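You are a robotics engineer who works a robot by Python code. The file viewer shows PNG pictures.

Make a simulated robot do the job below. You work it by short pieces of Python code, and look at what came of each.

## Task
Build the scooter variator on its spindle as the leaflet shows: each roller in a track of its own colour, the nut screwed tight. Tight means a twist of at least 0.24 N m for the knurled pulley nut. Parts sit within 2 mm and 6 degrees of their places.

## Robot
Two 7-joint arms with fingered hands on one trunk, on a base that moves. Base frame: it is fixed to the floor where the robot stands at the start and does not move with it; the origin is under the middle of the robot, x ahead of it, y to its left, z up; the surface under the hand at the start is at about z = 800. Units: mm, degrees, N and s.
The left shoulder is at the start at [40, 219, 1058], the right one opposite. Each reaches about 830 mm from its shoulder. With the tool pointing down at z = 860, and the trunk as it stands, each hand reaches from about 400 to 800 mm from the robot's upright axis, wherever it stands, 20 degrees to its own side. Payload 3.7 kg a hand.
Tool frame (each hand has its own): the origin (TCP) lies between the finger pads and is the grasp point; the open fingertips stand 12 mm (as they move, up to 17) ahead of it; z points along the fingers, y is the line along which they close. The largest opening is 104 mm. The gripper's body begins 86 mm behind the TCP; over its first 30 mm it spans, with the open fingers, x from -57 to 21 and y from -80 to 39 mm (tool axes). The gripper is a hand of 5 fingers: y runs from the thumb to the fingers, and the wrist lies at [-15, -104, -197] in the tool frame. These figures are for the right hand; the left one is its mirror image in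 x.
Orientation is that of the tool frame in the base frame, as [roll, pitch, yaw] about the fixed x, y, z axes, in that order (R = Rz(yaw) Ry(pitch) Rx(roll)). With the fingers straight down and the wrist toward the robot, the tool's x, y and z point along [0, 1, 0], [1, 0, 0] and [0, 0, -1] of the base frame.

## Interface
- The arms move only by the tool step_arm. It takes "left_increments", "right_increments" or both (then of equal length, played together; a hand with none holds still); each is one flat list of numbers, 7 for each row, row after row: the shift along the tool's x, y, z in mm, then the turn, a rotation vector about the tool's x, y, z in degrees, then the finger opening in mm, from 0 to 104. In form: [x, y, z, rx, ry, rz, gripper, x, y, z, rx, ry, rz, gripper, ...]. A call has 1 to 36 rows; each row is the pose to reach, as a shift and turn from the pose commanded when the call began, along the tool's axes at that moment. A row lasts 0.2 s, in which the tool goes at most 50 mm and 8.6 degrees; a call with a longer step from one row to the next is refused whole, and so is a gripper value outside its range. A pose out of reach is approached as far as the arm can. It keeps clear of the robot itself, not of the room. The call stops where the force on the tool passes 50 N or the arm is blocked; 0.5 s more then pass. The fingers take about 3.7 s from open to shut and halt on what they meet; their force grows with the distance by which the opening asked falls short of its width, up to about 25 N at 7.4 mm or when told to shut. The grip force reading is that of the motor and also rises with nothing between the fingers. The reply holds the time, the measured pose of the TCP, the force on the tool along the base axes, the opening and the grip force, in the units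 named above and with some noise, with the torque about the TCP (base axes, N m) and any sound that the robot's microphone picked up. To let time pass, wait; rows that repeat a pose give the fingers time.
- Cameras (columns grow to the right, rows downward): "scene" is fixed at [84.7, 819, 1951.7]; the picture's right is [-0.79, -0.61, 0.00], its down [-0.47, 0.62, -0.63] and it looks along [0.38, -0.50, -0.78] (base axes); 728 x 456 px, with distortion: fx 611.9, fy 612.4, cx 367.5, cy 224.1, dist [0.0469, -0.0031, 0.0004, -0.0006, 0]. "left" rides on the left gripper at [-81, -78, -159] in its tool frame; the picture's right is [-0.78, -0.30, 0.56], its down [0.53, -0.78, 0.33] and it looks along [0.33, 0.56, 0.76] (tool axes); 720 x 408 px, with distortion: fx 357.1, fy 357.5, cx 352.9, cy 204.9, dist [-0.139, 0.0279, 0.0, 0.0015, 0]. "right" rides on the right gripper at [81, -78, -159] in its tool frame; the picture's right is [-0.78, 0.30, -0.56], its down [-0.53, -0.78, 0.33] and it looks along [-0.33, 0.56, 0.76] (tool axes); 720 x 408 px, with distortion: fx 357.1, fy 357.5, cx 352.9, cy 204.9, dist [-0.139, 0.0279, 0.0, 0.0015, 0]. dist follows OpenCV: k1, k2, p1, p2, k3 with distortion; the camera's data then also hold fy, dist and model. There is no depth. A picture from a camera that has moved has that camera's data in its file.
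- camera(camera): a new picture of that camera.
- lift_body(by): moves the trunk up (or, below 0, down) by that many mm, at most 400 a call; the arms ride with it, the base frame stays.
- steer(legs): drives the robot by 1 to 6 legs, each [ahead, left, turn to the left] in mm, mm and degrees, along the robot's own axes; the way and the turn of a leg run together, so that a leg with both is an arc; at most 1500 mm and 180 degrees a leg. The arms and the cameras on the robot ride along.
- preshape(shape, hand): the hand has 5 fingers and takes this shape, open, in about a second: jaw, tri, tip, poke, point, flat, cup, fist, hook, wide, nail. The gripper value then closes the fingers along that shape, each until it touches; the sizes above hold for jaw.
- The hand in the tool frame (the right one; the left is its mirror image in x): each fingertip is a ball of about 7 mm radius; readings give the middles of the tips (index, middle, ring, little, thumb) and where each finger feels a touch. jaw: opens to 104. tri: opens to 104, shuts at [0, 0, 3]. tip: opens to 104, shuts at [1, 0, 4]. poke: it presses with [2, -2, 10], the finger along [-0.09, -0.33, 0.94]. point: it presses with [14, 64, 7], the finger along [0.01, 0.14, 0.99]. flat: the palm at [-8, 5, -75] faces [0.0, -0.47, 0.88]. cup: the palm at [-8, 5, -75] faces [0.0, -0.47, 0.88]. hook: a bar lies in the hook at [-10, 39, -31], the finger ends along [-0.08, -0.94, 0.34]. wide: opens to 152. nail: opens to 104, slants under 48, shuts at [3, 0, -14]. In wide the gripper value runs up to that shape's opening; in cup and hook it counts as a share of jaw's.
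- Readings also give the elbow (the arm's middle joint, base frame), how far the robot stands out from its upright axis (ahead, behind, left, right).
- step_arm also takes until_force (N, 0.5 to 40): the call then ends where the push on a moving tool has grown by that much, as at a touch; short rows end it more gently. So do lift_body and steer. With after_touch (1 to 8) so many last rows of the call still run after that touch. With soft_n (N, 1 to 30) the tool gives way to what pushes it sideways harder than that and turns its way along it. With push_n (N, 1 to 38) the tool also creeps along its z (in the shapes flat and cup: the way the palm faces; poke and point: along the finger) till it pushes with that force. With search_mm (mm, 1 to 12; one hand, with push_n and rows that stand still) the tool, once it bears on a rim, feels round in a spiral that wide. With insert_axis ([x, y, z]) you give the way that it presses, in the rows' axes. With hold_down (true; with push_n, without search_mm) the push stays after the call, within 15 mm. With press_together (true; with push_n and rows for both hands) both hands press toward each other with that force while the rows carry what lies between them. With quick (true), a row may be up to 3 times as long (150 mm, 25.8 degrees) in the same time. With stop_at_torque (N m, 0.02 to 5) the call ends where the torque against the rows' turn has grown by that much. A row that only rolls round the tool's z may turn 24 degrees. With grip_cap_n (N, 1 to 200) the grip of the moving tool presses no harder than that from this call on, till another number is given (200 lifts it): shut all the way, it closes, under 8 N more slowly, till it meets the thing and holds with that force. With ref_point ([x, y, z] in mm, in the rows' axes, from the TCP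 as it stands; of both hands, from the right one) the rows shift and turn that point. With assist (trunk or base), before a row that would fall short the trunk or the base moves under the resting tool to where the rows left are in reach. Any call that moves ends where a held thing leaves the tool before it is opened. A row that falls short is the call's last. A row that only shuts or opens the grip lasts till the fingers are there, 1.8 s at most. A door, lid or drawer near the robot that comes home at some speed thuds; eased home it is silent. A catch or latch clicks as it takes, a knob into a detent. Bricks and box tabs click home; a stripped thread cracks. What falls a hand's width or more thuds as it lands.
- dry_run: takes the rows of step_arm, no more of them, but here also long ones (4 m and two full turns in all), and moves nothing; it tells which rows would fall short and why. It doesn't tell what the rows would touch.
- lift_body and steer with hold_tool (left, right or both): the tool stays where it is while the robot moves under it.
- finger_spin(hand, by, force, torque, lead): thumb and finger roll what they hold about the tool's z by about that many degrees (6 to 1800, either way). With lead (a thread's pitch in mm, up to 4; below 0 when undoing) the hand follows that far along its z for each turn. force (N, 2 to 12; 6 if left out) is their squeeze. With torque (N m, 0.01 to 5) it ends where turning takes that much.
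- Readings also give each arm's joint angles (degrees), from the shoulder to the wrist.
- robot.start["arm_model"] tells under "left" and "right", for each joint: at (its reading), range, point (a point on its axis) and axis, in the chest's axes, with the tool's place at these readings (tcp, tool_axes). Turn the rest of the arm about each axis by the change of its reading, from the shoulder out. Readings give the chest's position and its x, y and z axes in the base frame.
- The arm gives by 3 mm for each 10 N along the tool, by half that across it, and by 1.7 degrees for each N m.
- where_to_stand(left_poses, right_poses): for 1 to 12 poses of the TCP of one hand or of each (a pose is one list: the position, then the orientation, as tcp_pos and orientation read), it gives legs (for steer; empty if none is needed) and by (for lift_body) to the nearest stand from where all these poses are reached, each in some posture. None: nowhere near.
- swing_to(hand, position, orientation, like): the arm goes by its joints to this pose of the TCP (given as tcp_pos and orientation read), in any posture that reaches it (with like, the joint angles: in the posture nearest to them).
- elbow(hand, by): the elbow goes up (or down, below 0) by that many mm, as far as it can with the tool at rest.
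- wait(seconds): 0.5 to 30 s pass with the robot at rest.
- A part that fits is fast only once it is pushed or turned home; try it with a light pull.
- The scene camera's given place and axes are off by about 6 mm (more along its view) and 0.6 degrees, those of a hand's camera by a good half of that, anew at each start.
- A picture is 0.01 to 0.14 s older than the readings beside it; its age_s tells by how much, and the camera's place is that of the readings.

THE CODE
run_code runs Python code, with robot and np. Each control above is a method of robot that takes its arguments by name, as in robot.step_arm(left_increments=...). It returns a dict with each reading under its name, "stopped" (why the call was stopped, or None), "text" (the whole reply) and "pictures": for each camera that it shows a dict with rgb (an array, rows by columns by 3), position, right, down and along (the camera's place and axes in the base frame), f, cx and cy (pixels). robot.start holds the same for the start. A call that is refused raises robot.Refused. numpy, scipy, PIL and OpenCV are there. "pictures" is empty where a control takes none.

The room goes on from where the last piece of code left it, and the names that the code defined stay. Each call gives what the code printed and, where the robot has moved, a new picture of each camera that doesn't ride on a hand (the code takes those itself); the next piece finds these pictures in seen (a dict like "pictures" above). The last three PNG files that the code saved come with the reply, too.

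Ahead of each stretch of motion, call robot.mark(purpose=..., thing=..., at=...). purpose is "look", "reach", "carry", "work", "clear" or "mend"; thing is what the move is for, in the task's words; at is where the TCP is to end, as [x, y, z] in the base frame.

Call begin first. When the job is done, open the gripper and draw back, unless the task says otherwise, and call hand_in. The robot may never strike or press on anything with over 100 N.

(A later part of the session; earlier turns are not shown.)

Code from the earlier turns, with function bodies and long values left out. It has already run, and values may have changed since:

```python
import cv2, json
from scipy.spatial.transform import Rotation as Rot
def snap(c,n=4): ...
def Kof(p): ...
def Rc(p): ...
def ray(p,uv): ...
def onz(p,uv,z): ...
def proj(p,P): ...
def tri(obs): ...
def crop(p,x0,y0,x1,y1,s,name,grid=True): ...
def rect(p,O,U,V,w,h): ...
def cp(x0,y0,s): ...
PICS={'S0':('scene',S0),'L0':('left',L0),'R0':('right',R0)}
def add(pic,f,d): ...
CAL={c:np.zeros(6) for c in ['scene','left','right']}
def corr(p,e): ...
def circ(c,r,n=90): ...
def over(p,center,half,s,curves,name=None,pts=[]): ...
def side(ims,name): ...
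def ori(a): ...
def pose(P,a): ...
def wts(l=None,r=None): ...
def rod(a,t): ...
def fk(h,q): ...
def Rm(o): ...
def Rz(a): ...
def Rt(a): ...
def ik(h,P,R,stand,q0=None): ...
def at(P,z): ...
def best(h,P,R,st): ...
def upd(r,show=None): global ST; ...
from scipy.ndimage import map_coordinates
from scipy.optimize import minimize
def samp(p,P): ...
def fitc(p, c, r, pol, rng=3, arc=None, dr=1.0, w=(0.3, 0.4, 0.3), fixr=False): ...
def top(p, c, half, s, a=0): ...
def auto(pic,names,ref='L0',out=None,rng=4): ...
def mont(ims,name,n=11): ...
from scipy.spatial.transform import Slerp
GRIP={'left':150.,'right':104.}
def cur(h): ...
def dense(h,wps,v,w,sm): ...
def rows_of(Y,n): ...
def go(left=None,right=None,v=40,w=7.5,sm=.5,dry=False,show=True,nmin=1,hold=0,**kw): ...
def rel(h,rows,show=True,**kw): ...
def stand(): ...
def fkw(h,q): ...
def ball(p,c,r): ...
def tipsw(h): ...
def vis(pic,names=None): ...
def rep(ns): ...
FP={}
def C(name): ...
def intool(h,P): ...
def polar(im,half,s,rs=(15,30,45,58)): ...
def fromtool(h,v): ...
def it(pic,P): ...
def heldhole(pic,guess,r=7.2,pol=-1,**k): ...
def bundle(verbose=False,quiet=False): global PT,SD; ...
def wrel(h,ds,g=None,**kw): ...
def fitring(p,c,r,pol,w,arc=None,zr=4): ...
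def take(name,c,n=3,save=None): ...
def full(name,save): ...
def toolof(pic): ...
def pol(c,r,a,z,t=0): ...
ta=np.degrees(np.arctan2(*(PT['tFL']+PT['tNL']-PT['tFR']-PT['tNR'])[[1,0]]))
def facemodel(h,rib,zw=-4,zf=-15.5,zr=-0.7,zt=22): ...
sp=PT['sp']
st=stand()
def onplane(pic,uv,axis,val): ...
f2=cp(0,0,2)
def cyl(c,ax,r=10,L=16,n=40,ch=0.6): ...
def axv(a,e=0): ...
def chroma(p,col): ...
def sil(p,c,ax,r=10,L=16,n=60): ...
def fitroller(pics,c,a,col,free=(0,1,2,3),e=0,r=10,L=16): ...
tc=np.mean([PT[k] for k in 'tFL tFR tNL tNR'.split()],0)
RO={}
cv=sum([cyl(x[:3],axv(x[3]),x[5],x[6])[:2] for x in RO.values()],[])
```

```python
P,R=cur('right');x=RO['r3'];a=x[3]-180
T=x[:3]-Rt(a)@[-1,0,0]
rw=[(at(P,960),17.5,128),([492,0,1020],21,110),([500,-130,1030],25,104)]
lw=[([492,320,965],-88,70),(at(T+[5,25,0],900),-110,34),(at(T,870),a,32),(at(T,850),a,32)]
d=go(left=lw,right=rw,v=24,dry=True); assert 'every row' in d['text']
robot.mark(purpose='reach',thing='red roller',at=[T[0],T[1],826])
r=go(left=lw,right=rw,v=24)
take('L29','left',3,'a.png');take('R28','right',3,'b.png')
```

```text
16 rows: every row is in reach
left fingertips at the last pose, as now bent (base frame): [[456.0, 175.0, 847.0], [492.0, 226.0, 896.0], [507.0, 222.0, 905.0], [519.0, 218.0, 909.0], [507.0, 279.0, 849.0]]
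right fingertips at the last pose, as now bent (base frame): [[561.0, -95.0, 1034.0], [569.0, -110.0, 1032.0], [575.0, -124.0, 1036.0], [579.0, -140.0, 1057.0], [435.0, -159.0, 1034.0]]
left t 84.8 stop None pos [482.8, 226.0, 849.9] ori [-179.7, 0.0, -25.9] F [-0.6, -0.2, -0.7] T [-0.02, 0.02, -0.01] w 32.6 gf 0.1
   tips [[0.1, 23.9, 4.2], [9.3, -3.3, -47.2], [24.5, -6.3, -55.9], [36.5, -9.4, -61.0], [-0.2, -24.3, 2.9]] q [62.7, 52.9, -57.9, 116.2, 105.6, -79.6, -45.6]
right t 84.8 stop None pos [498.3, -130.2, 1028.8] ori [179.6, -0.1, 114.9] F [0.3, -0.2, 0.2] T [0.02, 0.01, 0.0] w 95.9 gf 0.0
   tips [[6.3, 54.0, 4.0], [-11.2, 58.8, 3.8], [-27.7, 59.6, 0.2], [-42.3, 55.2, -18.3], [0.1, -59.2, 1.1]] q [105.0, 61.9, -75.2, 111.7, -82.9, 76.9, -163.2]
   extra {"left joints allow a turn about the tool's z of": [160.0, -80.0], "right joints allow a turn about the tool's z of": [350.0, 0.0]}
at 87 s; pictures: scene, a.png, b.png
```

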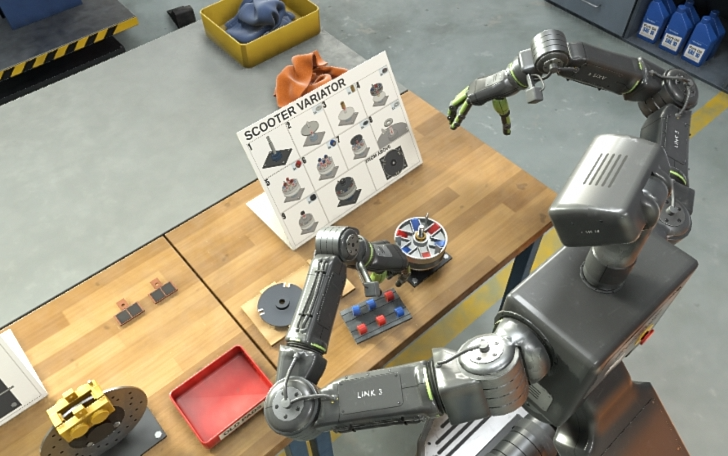

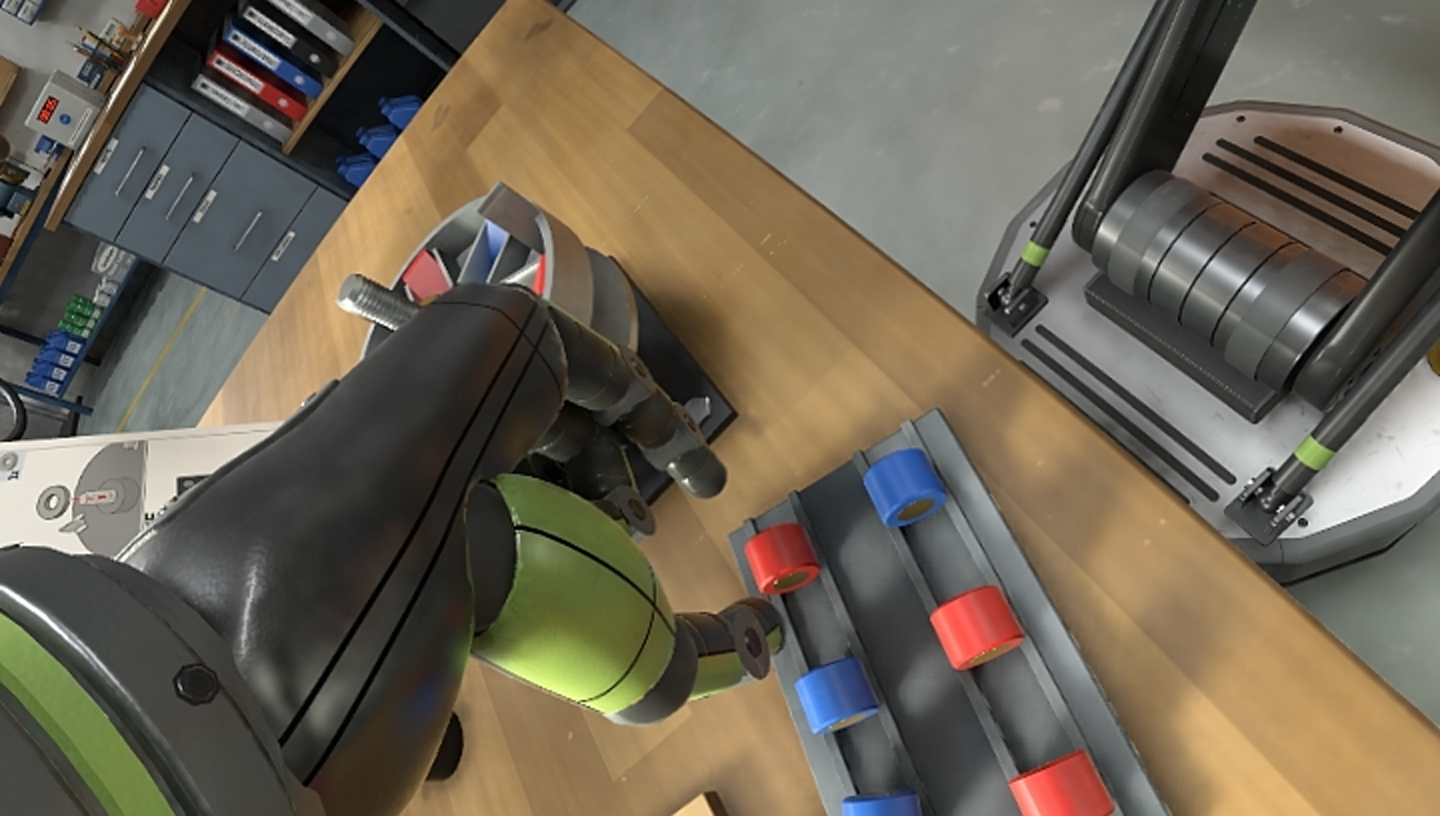

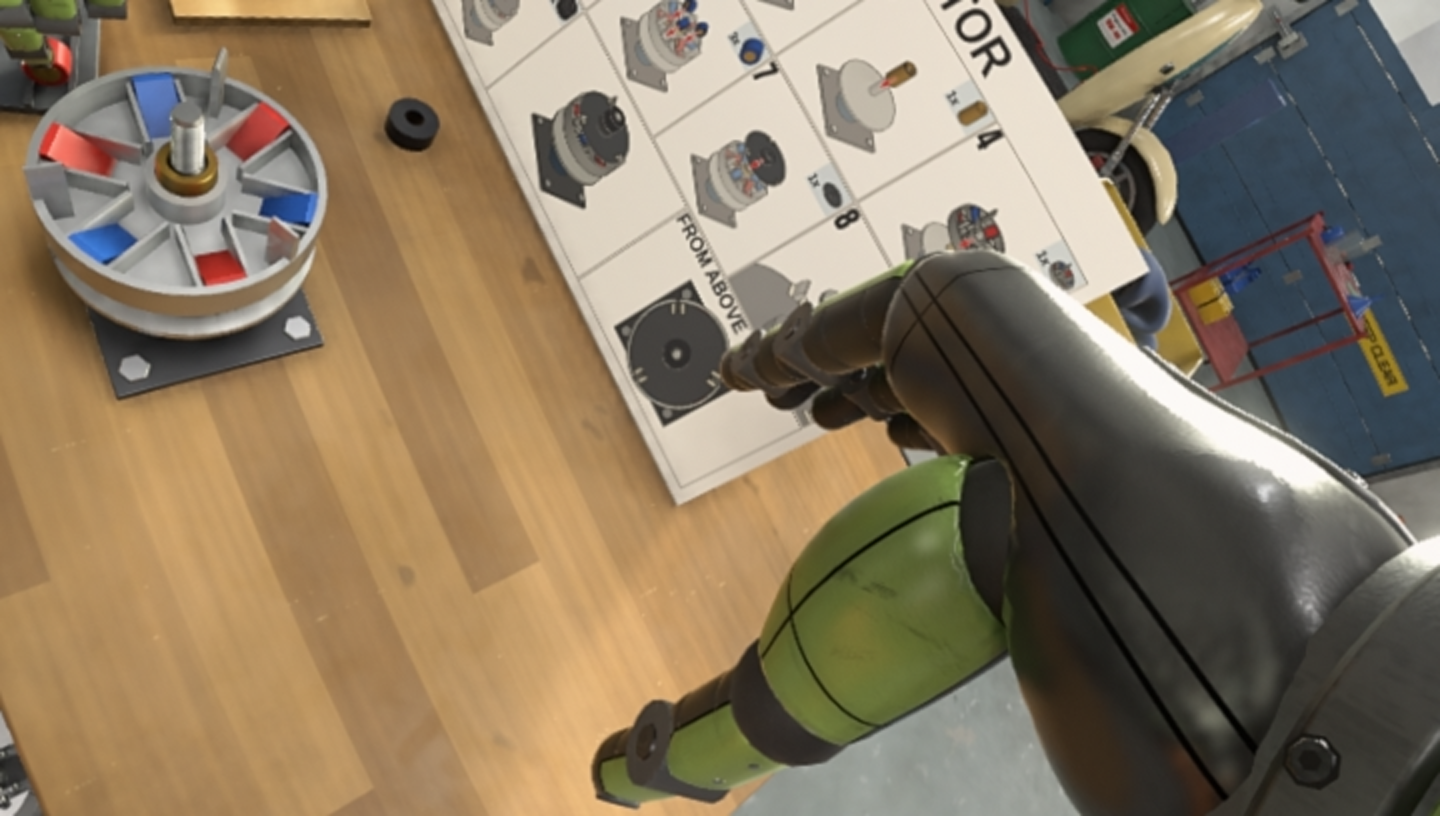

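```python
def fitface(pic,c,rib,free=(0,1,2),rng=5,zw=-4):
    p=C(pic);g=p['rgb'].astype(np.float32).min(2); g=np.log(g+15)
    rr=np.arange(23,53,1.5);base=[]
    for k in range(6):
        for s in(-1,1): base.append([[pol([0,0],r_,30+60*k,0,s*t) for r_ in rr] for t in (9.6,7.9,11.3)])
    base=np.array(base).transpose(1,0,2,3).reshape(3,-1,3);x0=np.array([c[0],c[1],rib],float);free=list(free)
    def sc(y):
        x=x0.copy();x[free]+=y;q=proj(p,base.reshape(-1,3)@Rz(x[2]).T+[x[0],x[1],c[2]+zw]);v=map_coordinates(g,[q[:,1],q[:,0]],order=1,mode='nearest').reshape(3,-1)
        return -np.mean(np.tanh(3*(v[0]-v[1]))+np.tanh(3*(v[0]-v[2])))
    import itertools
    y=np.array(min(itertools.product(*[np.arange(-rng,rng+.1,1) if f==2 else np.arange(-2,2.1,1) for f in free]),key=lambda y:sc(np.array(y))))
    s=minimize(sc,y,method='Nelder-Mead',options=dict(xatol=.02,fatol=1e-5,initial_simplex=np.vstack([y,y+.4*np.eye(len(y))])))
    x=x0.copy();x[free]+=s.x;return x,-s.fun
ims=auto('R28','b3 b4 nut'.split(),'R12')+auto('L29','tFR tNR'.split(),'L24');mont(ims,'c.png')
add('R28',f2,dict(lB=(680,503),pNR=(116,397),pFR=(323,343)))
bundle(quiet=True);sp=PT['sp']
HZ=886
x,s=fitface('R28',at(sp,HZ),48);print(x,s,sp);RIB=x[2]
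def rolltool(pic,x): P,R=toolof(pic); ax=axv(x[3],x[4])@R; ax*=np.sign(ax[1]); return it(pic,x[:3]).round(1),'yaw',round(np.degrees(np.arctan2(ax[0],ax[1])),1),'el',round(np.degrees(np.arcsin(ax[2])),1)
xr,s=fitroller(['L29'],RO['r3'][:3],64,'r',free=(0,1,3),L=15);print(xr.round(1),s,rolltool('L29',xr))
side([over(C('R28'),at(sp,HZ),85,6,facemodel(at(x,HZ),x[2],zt=19)),over(C('L29'),xr[:3],60,6,cyl(xr[:3],axv(xr[3]),10,15))],'a.png')
for n,uv,x_ in [('midDIP',(638,511),4),('idxPIP',(640,371),-8),('idxDIP',(687,420),-6.5),('thIP',(752,645),-10)]: print(n,onplane('L29',f2(*uv),0,x_).round(1))
```

```text
[489.33438852  97.02701136  49.02696141] 1.0239238739013672 [490.16741992  97.83421    923.69229657]
[480.7 225.6 819.6  65.7   0.   10.   15. ] 0.7508925199508667 (array([-1.7,  1.4, 30.3]), 'yaw', np.float64(1.6), 'el', np.float64(-0.3))
midDIP [  4.    6.4 -31.3]
idxPIP [ -8.   45.  -29.8]
idxDIP [-6.5 37.2 -9.4]
thIP [-10.  -34.6 -23.4]
at 87 s; pictures: c.png, a.png
```

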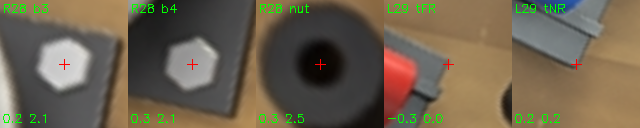

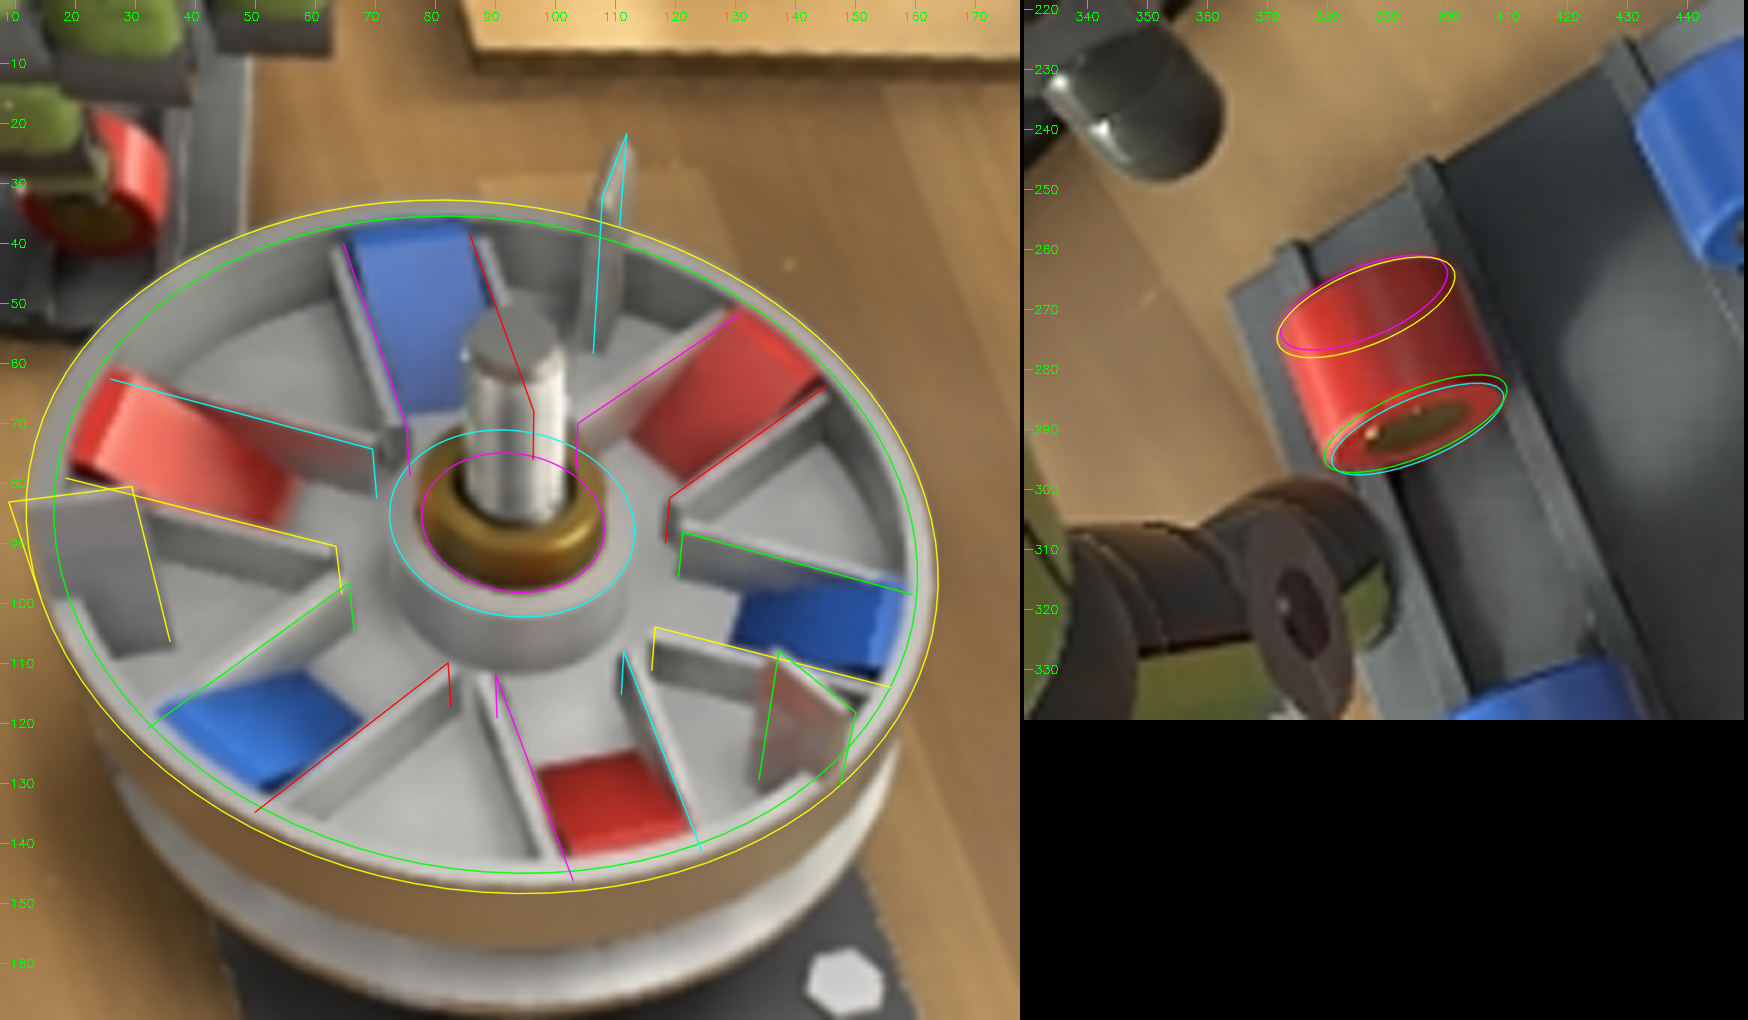

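```python
P,R=cur('left');T=P+R@[-0.9,1.2,0]
r=go(left=[(at(T,825.5),-115,27)],v=14)
take('L30','left',1); x2,s=fitroller(['L30'],xr[:3],65,'r',free=(0,1,3),L=15);print(x2.round(1),s,rolltool('L30',x2))
assert np.linalg.norm(x2[:2]-xr[:2])<3.5 and s>.3
r=rel('left',[[0,0,0,0,0,0,6]],grip_cap_n=8)
take('L31','left',3); x2,s=fitroller(['L31'],xr[:3],65,'r',free=(0,1,3),L=15);print(x2.round(1),s,rolltool('L31',x2))
over(C('L31'),x2[:3],60,6,cyl(x2[:3],axv(x2[3]),10,15),'a.png');
```

```text
left t 89.8 stop None pos [480.8, 226.0, 826.3] ori [179.7, 0.0, -25.1] F [1.0, 0.5, -0.3] T [0.04, -0.04, -0.03] w 26.9 gf 0.0
   tips [[0.3, 21.0, 4.0], [9.3, -3.3, -47.2], [24.5, -6.3, -55.9], [35.4, -7.7, -62.0], [-0.5, -20.5, 2.1]] q [59.1, 53.6, -58.8, 116.4, 103.2, -76.5, -47.3]
   extra {"left joints allow a turn about the tool's z of": [160.0, -80.0]}
[481.  225.7 819.6  63.3   0.   10.   15. ] 0.6711344122886658 (array([0.3, 0.1, 6.7]), 'yaw', np.float64(-1.6), 'el', np.float64(0.3))
left t 91.4 stop None pos [481.5, 225.4, 826.6] ori [179.7, -0.1, -25.1] F [0.1, 0.1, -0.8] T [0.02, 0.0, 0.03] w 13.6 gf 7.7
   tips [[-0.9, 12.8, 3.8], [9.0, -3.8, -51.8], [24.5, -6.8, -59.1], [36.2, -6.6, -65.9], [0.0, -12.4, 2.6]] q [59.1, 53.6, -58.8, 116.5, 103.2, -76.4, -47.2]
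   extra {'left_mean force': [0.23, -0.03, 0.12], 'left_touch': [[-0.8, 7.6, 3.3], None, None, None, [-0.2, -7.5, 3.5]], 'right_mean force': [0.14, 0.0, 0.2], "left joints allow a turn about the tool's z of": [160.0, -80.0]}
[480.6 224.2 819.6  64.2   0.   10.   15. ] 0.5079524517059326 (array([-0.3,  1.4,  7. ]), 'yaw', np.float64(-0.7), 'el', np.float64(0.3))
a.png crop 306 212 6
at 92 s; pictures: scene, a.png
```

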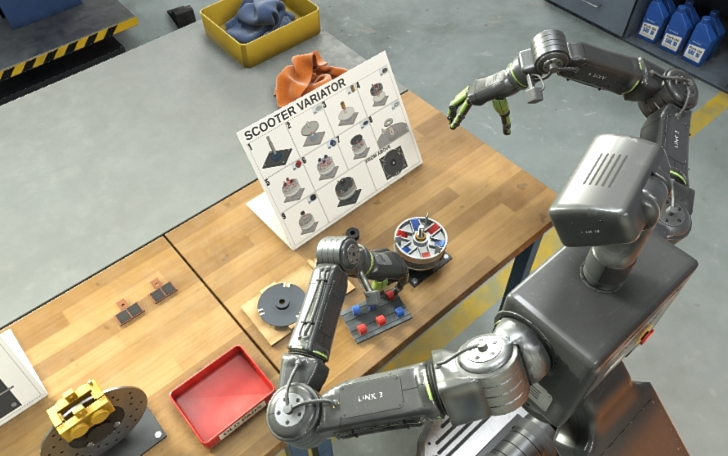

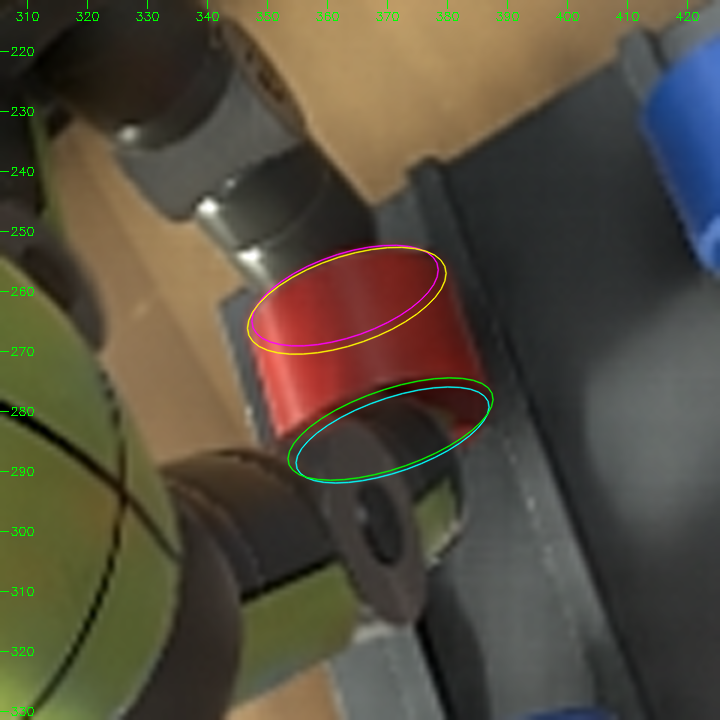

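```python
def Ry(b): return Rot.from_euler('y',b,degrees=True).as_matrix()
def hover(phi,a,lean,g,rr=27,zc=899):
    R=Rt(a)@Ry(lean); return pol(sp,rr,phi,zc)-R@np.array(g,float),R
g=it('L31',x2[:3]);phi=RIB-30
T,Rn=hover(phi,phi-90,8,g);P,R=cur('left')
lw=[(at(P,880),-115),(at(.65*P+.35*T,945),-98),(at(T,948),Rn),(T,Rn)]
d=go(left=lw,v=26,dry=True); assert 'every row' in d['text']
robot.mark(purpose='carry',thing='red roller',at=[T[0],T[1],889])
r=go(left=lw,v=26)
take('L32','left',3);take('R29','right',3)
def lookplace(Lp,Rp,col,g,phi,out='a.png'):
    auto(Rp,'b3 b4 nut'.split(),'R12');bundle(quiet=True)
    P,R=toolof(Lp);c=P+R@np.array(g);a=np.degrees(np.arctan2(R[1,1],R[0,1]))
    res={}
    for k in (Lp,Rp):
        x,s=fitface(k,at(sp,HZ),RIB,rng=3);res[k]=x;print(k,'face',x.round(1),round(s,2))
    # express both cameras in the frame of the face fit
    for k in (Lp,Rp):
        p=C(k);p['position']=p['position']-np.r_[res[k][:2]-sp[:2],0]; PICS[k+'f']=('fix',p)
    CAL['fix']=np.zeros(6)
    x1,s1=fitroller([Lp+'f'],c,a,col,free=(0,1,3),L=15);x2,s2=fitroller([Lp+'f',Rp+'f'],x1[:3],a,col,free=(0,1,2,3,4),L=15)
    ims=[over(C(k+'f'),x2[:3]-[0,0,8],hf,s_,cyl(x2[:3],axv(x2[3],x2[4]),10,15)[:2]+facemodel(at(sp,HZ),res[k][2],zt=19)[4:16]) for k,hf,s_ in((Lp,75,6),(Rp,56,8))];side(ims,out)
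    del CAL['fix']
    ph=phi+(res[Lp][2]+res[Rp][2])/2-RIB
    for x,s in((x1,s1),(x2,s2)):
        v=Rz(-ph)@(x[:3]-sp);print('r %.1f t %.1f z %.1f dyaw %.1f el %.1f s %.2f'%(v[0],v[1],x[2],(x[3]-ph)%180-90,x[4],s))
    return x1,x2,ph
x1,x2,ph=lookplace('L32','R29','r',g,phi)
```

```text
13 rows: every row is in reach
left fingertips at the last pose, as now bent (base frame): [[518.0, 95.0, 901.0], [513.0, 109.0, 965.0], [527.0, 118.0, 973.0], [537.0, 122.0, 981.0], [510.0, 119.0, 903.0]]
left t 97.0 stop None pos [514.8, 107.7, 904.3] ori [-179.7, -8.2, 19.0] F [-0.3, 0.9, 0.8] T [-0.01, 0.03, -0.01] w 13.5 gf 7.8
   tips [[-0.9, 12.8, 3.8], [8.5, -1.7, -59.3], [25.0, -4.8, -64.5], [36.9, -6.4, -70.9], [0.0, -12.4, 2.6]] q [78.8, 35.1, -67.9, 122.4, 68.3, -77.5, 22.6]
   extra {'left_touch': [[-1.2, 8.4, 3.1], None, None, None, [0.2, -7.5, 2.9]], "left joints allow a turn about the tool's z of": [190.0, -140.0]}
L32 face [488.3  96.5  48.8] 1.2
R29 face [489.5  96.7  49. ] 0.84
r 28.4 t 0.5 z 897.3 dyaw 16.8 el 0.0 s 0.29
r 27.3 t -1.2 z 901.7 dyaw -17.6 el 13.4 s 0.36
at 98 s; pictures: scene, a.png
```

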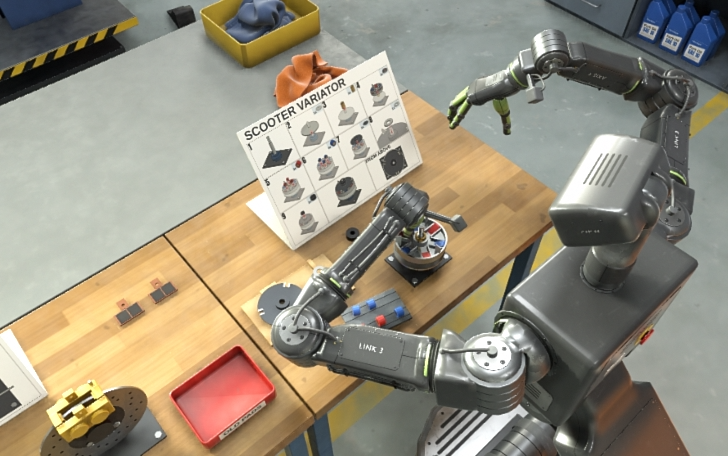

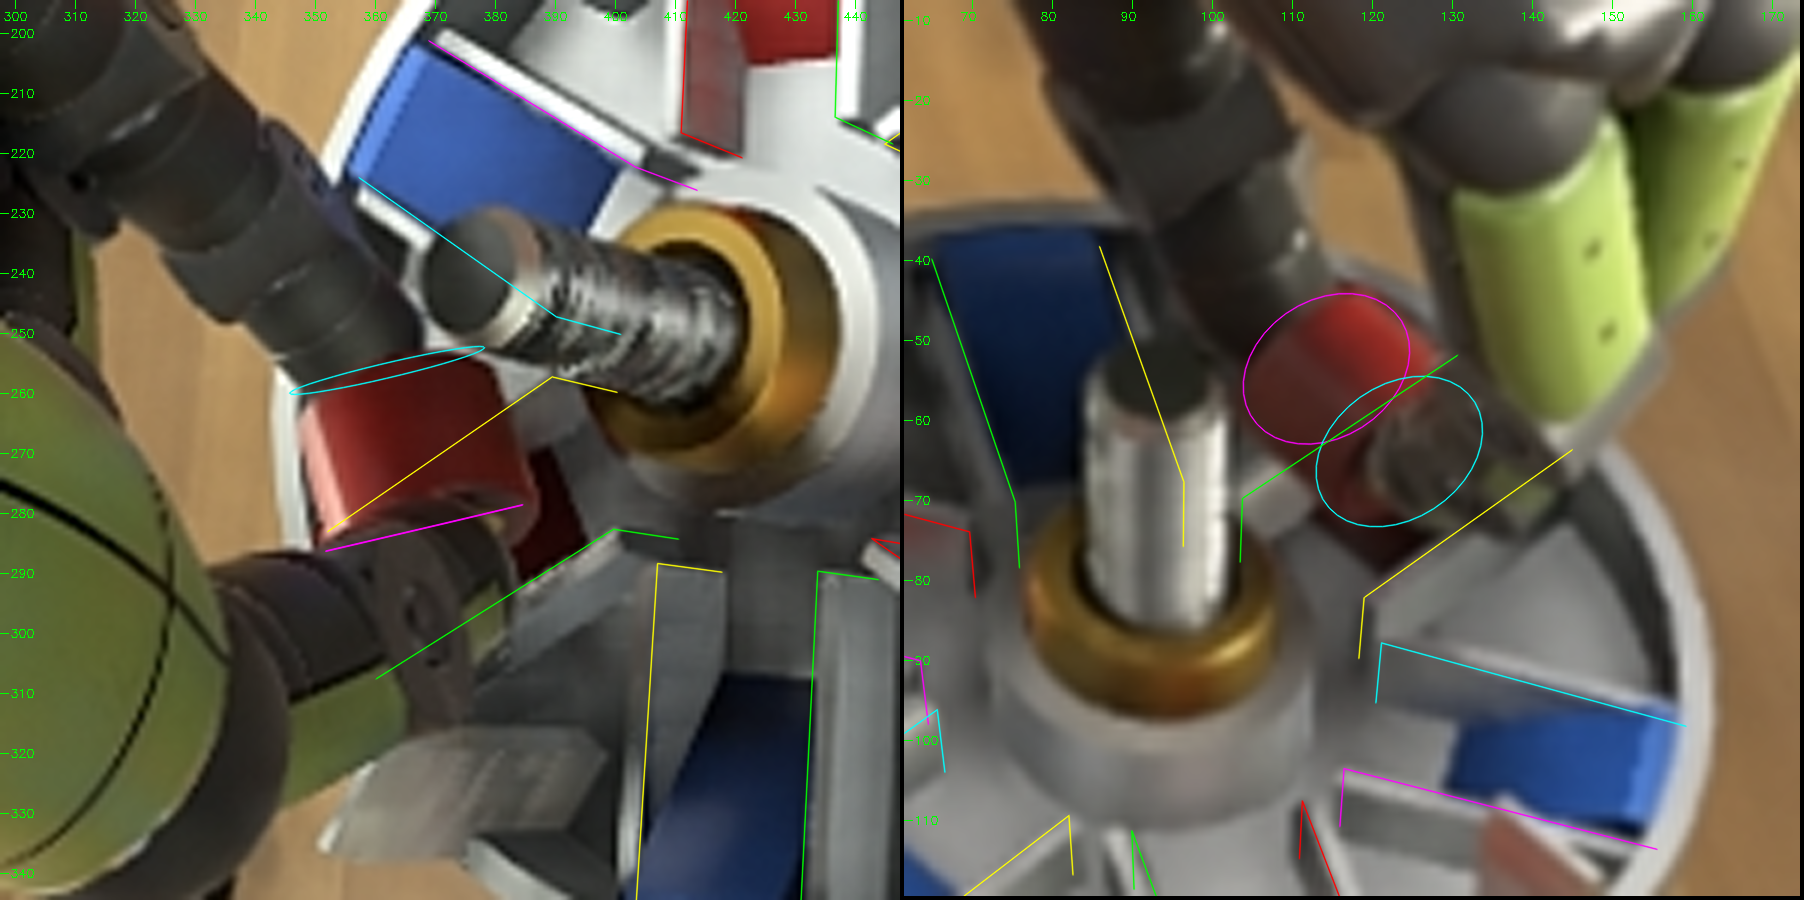

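```python
auto('L28','b1 tFL tFR tNL tNR bNR'.split(),'L24');print(vis('L32'))
ims=auto('L32',[n for n in vis('L32') if n in 'b4 b2 tNR tFR'.split()],'L24');mont(ims,'c.png')
bundle(quiet=True);sp=PT['sp'];print(FP['L32'])
for zw in (-3,-4,-5,-6):
    print(zw,[fitface(k,at(sp,HZ),RIB,rng=1,zw=zw)[0].round(1) for k in ('L28','R28','L32')])
xh=x2p=fitroller(['L31'],xr[:3],65,'r',free=(0,1,3),L=15)[0]
def carry(pa,pb,x):
    A=C(pa);B=C(pb);M=Rc(B).T@Rc(A);return B['position']+M@(x[:3]-A['position']),M@axv(x[3],x[4])
c,ax=carry('L31','L32',xh);print(c,Rz(-phi)@(c-sp),ax@Rz(phi))
side([over(C(k),c-[0,0,8],hf,s_,cyl(c,ax,10,15)[:2]+[circ(sp,5)]+facemodel(at(sp,HZ),RIB,zw=-5,zt=19)[4:16]) for k,hf,s_ in(('L32',75,6),('R29',56,8))],'a.png');full('L32','b.png')
```

```text
['b1', 'b2', 'b3', 'b4', 'fh', 'hub', 'lB', 'mh', 'mh2', 'nut', 'pFR', 'pNL', 'pNR', 'sh', 'sp']
[-0.54380829  0.48144849  0.2496411  -0.01341302 -0.02756907  0.03605617]
-3 [array([488.7,  98.6,  48.9]), array([488.9,  96.1,  49. ]), array([488.5,  97.4,  48.8])]
-4 [array([489. ,  97.5,  48.9]), array([489.2,  96.7,  49. ]), array([489. ,  97.1,  48.8])]
-5 [array([489.4,  96.5,  48.9]), array([489.5,  97.3,  49. ]), array([489.6,  96.8,  48.8])]
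-6 [array([489.8,  95.4,  48.9]), array([489.8,  98. ,  49. ]), array([490.2,  96.6,  48.8])]
[516.22929902 106.01462356 898.90775994] [ 27.28332985  -0.75976148 -24.23403801] [0.01875028 0.99978138 0.01482505]
at 98 s; pictures: c.png, a.png, b.png
```

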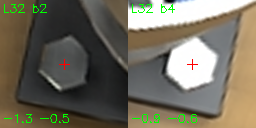

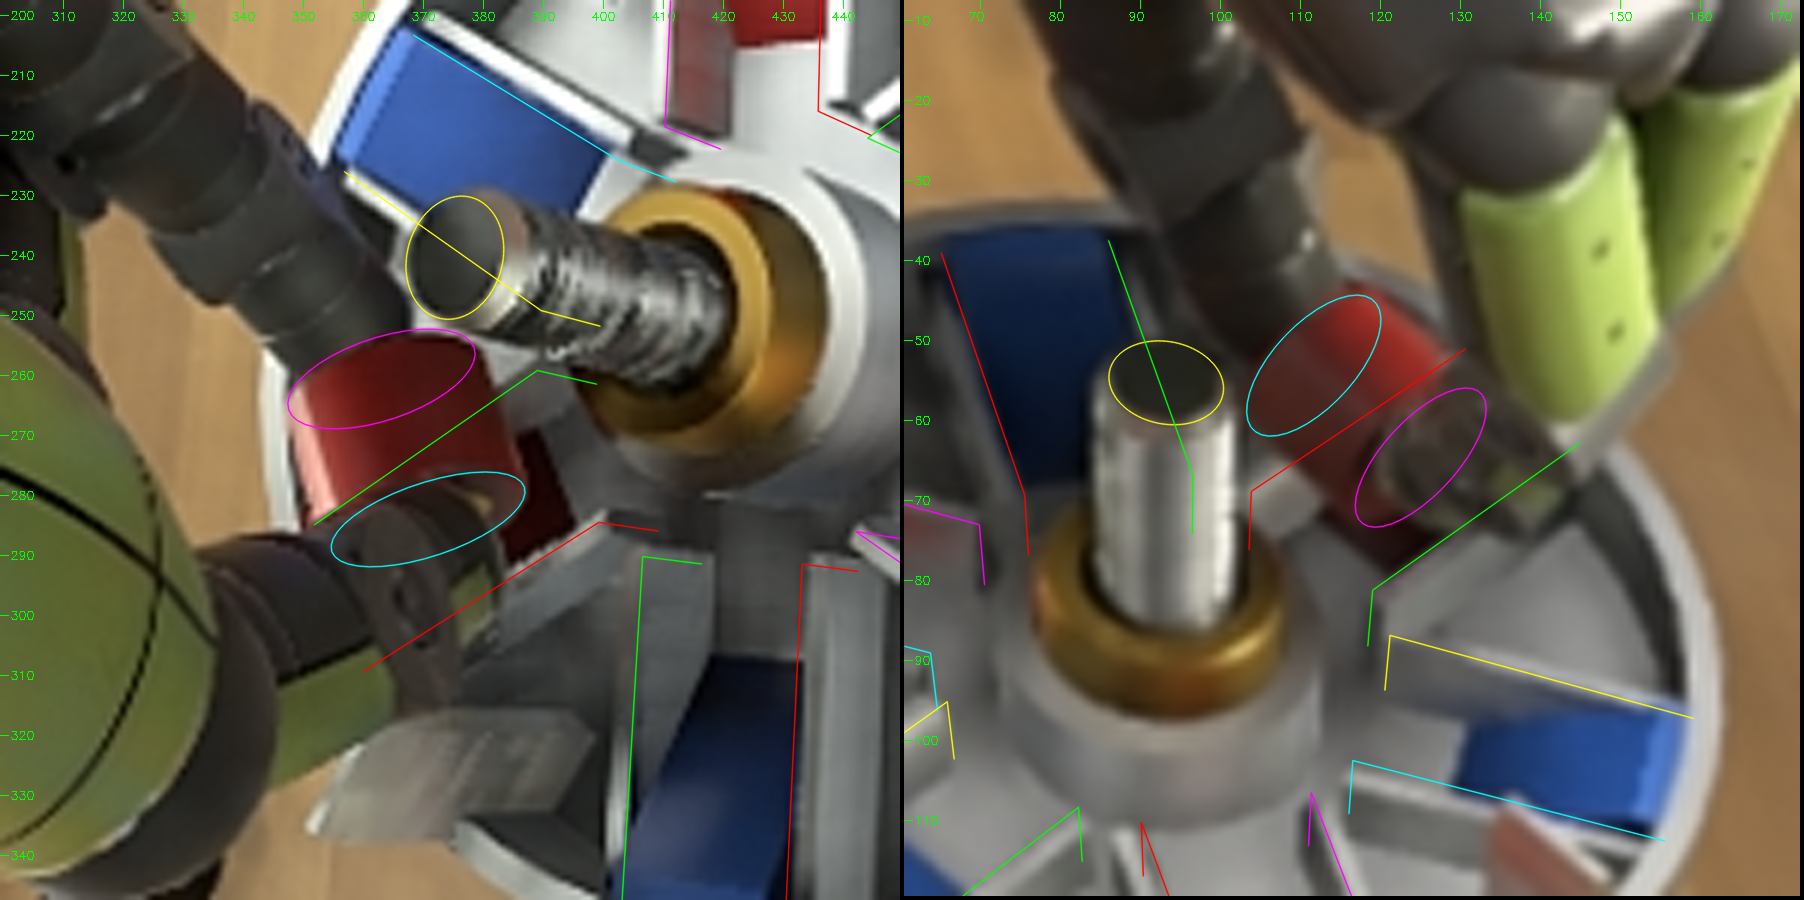

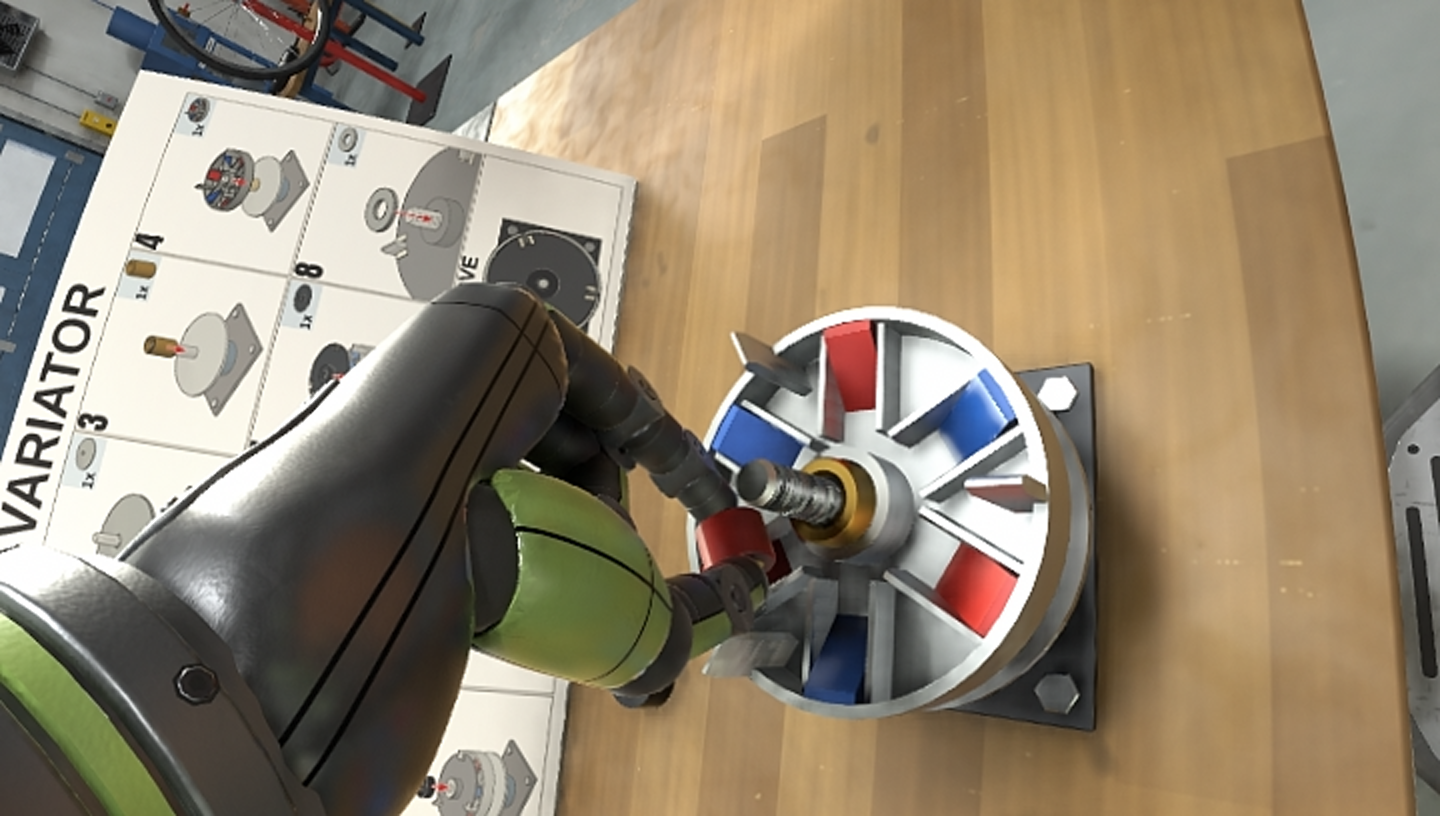

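```python
FC=np.array([489.3,97.0,886]);ZW=-4.4
def lowerroller(c,phi,zc=882.5,rr=26.8):
    d=pol(FC,rr,phi,zc)-c;print('move',d.round(1))
    return wrel('left',[[d[0]*min(1,2.6*s),d[1]*min(1,2.6*s),d[2]*s] for s in (.12,.38,.65,.87,1)],until_force=2.5)
r=lowerroller(c,phi)
take('L33','left',2);take('R30','right',2)
side([over(C(k),pol(FC,27,phi,885),hf,s_,[]) for k,hf,s_ in(('L33',75,6),('R30',56,8))],'a.png')
```

```text
move [ -1.6  -0.3 -16.4]
left t 101.2 stop None pos [512.1, 106.9, 889.4] ori [-179.7, -8.2, 18.9] F [0.1, 0.0, -0.1] T [0.02, -0.03, -0.03] w 13.5 gf 8.2
   tips [[-0.9, 12.8, 3.8], [8.5, -1.7, -59.3], [25.0, -4.8, -64.5], [36.9, -6.4, -70.9], [0.0, -12.4, 2.6]] q [76.7, 35.4, -69.1, 123.1, 65.7, -76.3, 23.0]
   extra {'left_touch': [[-0.9, 9.1, 3.5], None, None, None, [-0.3, -6.9, 3.0]], "left joints allow a turn about the tool's z of": [200.0, -140.0]}
at 102 s; pictures: scene, a.png
```

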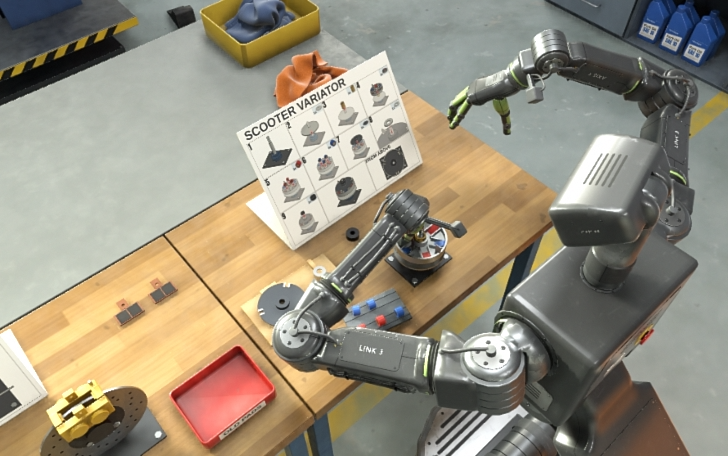

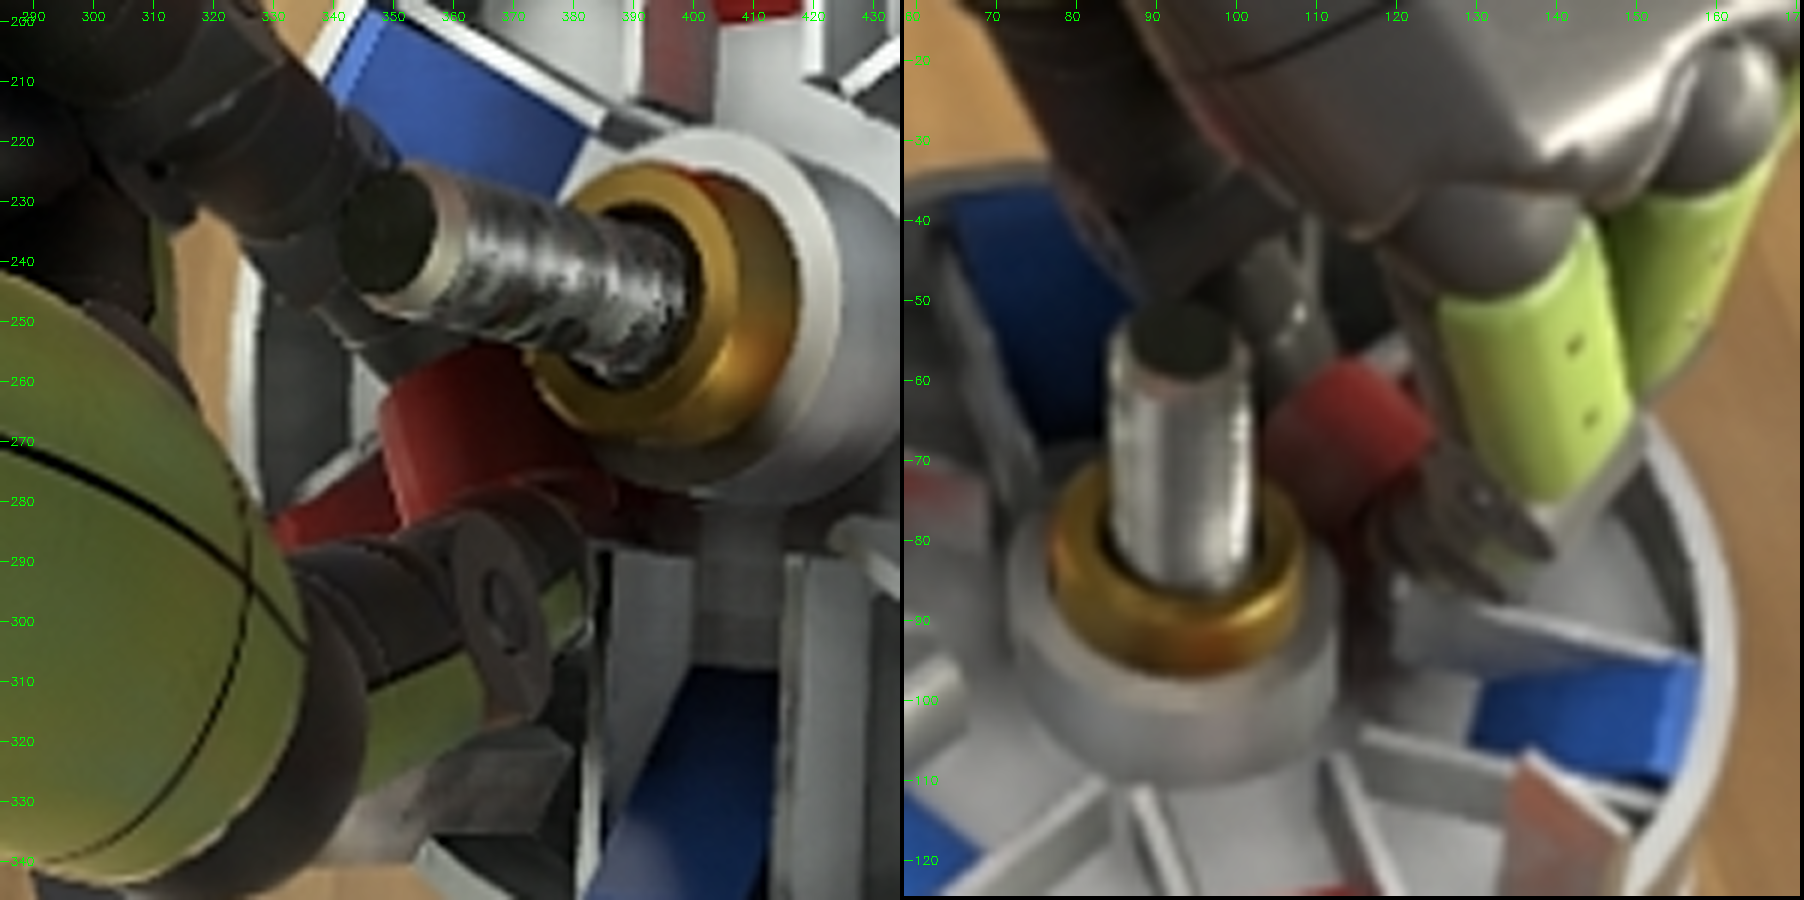

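```python
def nextroller(n,col,name,flip=True,op=30):
    P,R=cur('left');x=RO[n];a=x[3]-180;T=x[:3]
    robot.mark(purpose='clear',thing=name,at=[P[0],P[1],945])
    rel('left',[[0,0,0,0,0,0,22]],show=False)
    lw=[(at(P,945),R,24),(at(.5*P+.5*T,940),Slerp([0,1],Rot.from_matrix([R,Rt(a)]))(.7).as_matrix(),op),(at(T,890),a,op),(at(T,850),a,op)]
    d=go(left=lw,v=28,dry=True); assert 'every row' in d['text']
    robot.mark(purpose='reach',thing='red roller' if col=='r' else 'blue roller',at=[T[0],T[1],826])
    go(left=lw,v=28)
    k='L'+n;take(k,'left',2);take('R'+n,'right',2)
    xr,s=fitroller([k],at(x,819.6),x[3],col,free=(0,1,3),L=15);print(xr.round(1),s,rolltool(k,xr))
    side([over(C('R'+n),at(sp,HZ),85,5,[]),over(C(k),xr[:3],85,5,cyl(xr[:3],axv(xr[3]),10,15)[:2])],'a.png')
    return xr
xr=nextroller('r2','r','red roller')
```

```text
14 rows: every row is in reach
left fingertips at the last pose, as now bent (base frame): [[452.0, 268.0, 845.0], [468.0, 282.0, 908.0], [485.0, 278.0, 914.0], [496.0, 273.0, 920.0], [468.0, 298.0, 847.0]]
left t 106.8 stop None pos [459.5, 284.6, 848.5] ori [179.8, 0.1, -25.3] F [0.6, 1.1, -0.9] T [-0.01, -0.02, -0.04] w 29.0 gf 0.0
   tips [[0.6, 22.6, 3.6], [8.1, -4.7, -47.4], [25.2, -6.5, -55.1], [36.7, -8.9, -61.7], [-0.3, -22.6, 2.7]] q [57.6, 66.0, -54.6, 122.6, 111.0, -77.7, -51.9]
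   extra {"left joints allow a turn about the tool's z of": [160.0, -50.0]}
[460.5 285.1 819.6  66.1   0.   10.   15. ] 0.6413862109184265 (array([ 0.7, -0.9, 28.9]), 'yaw', np.float64(1.4), 'el', np.float64(0.2))
at 107 s; pictures: scene, a.png
```

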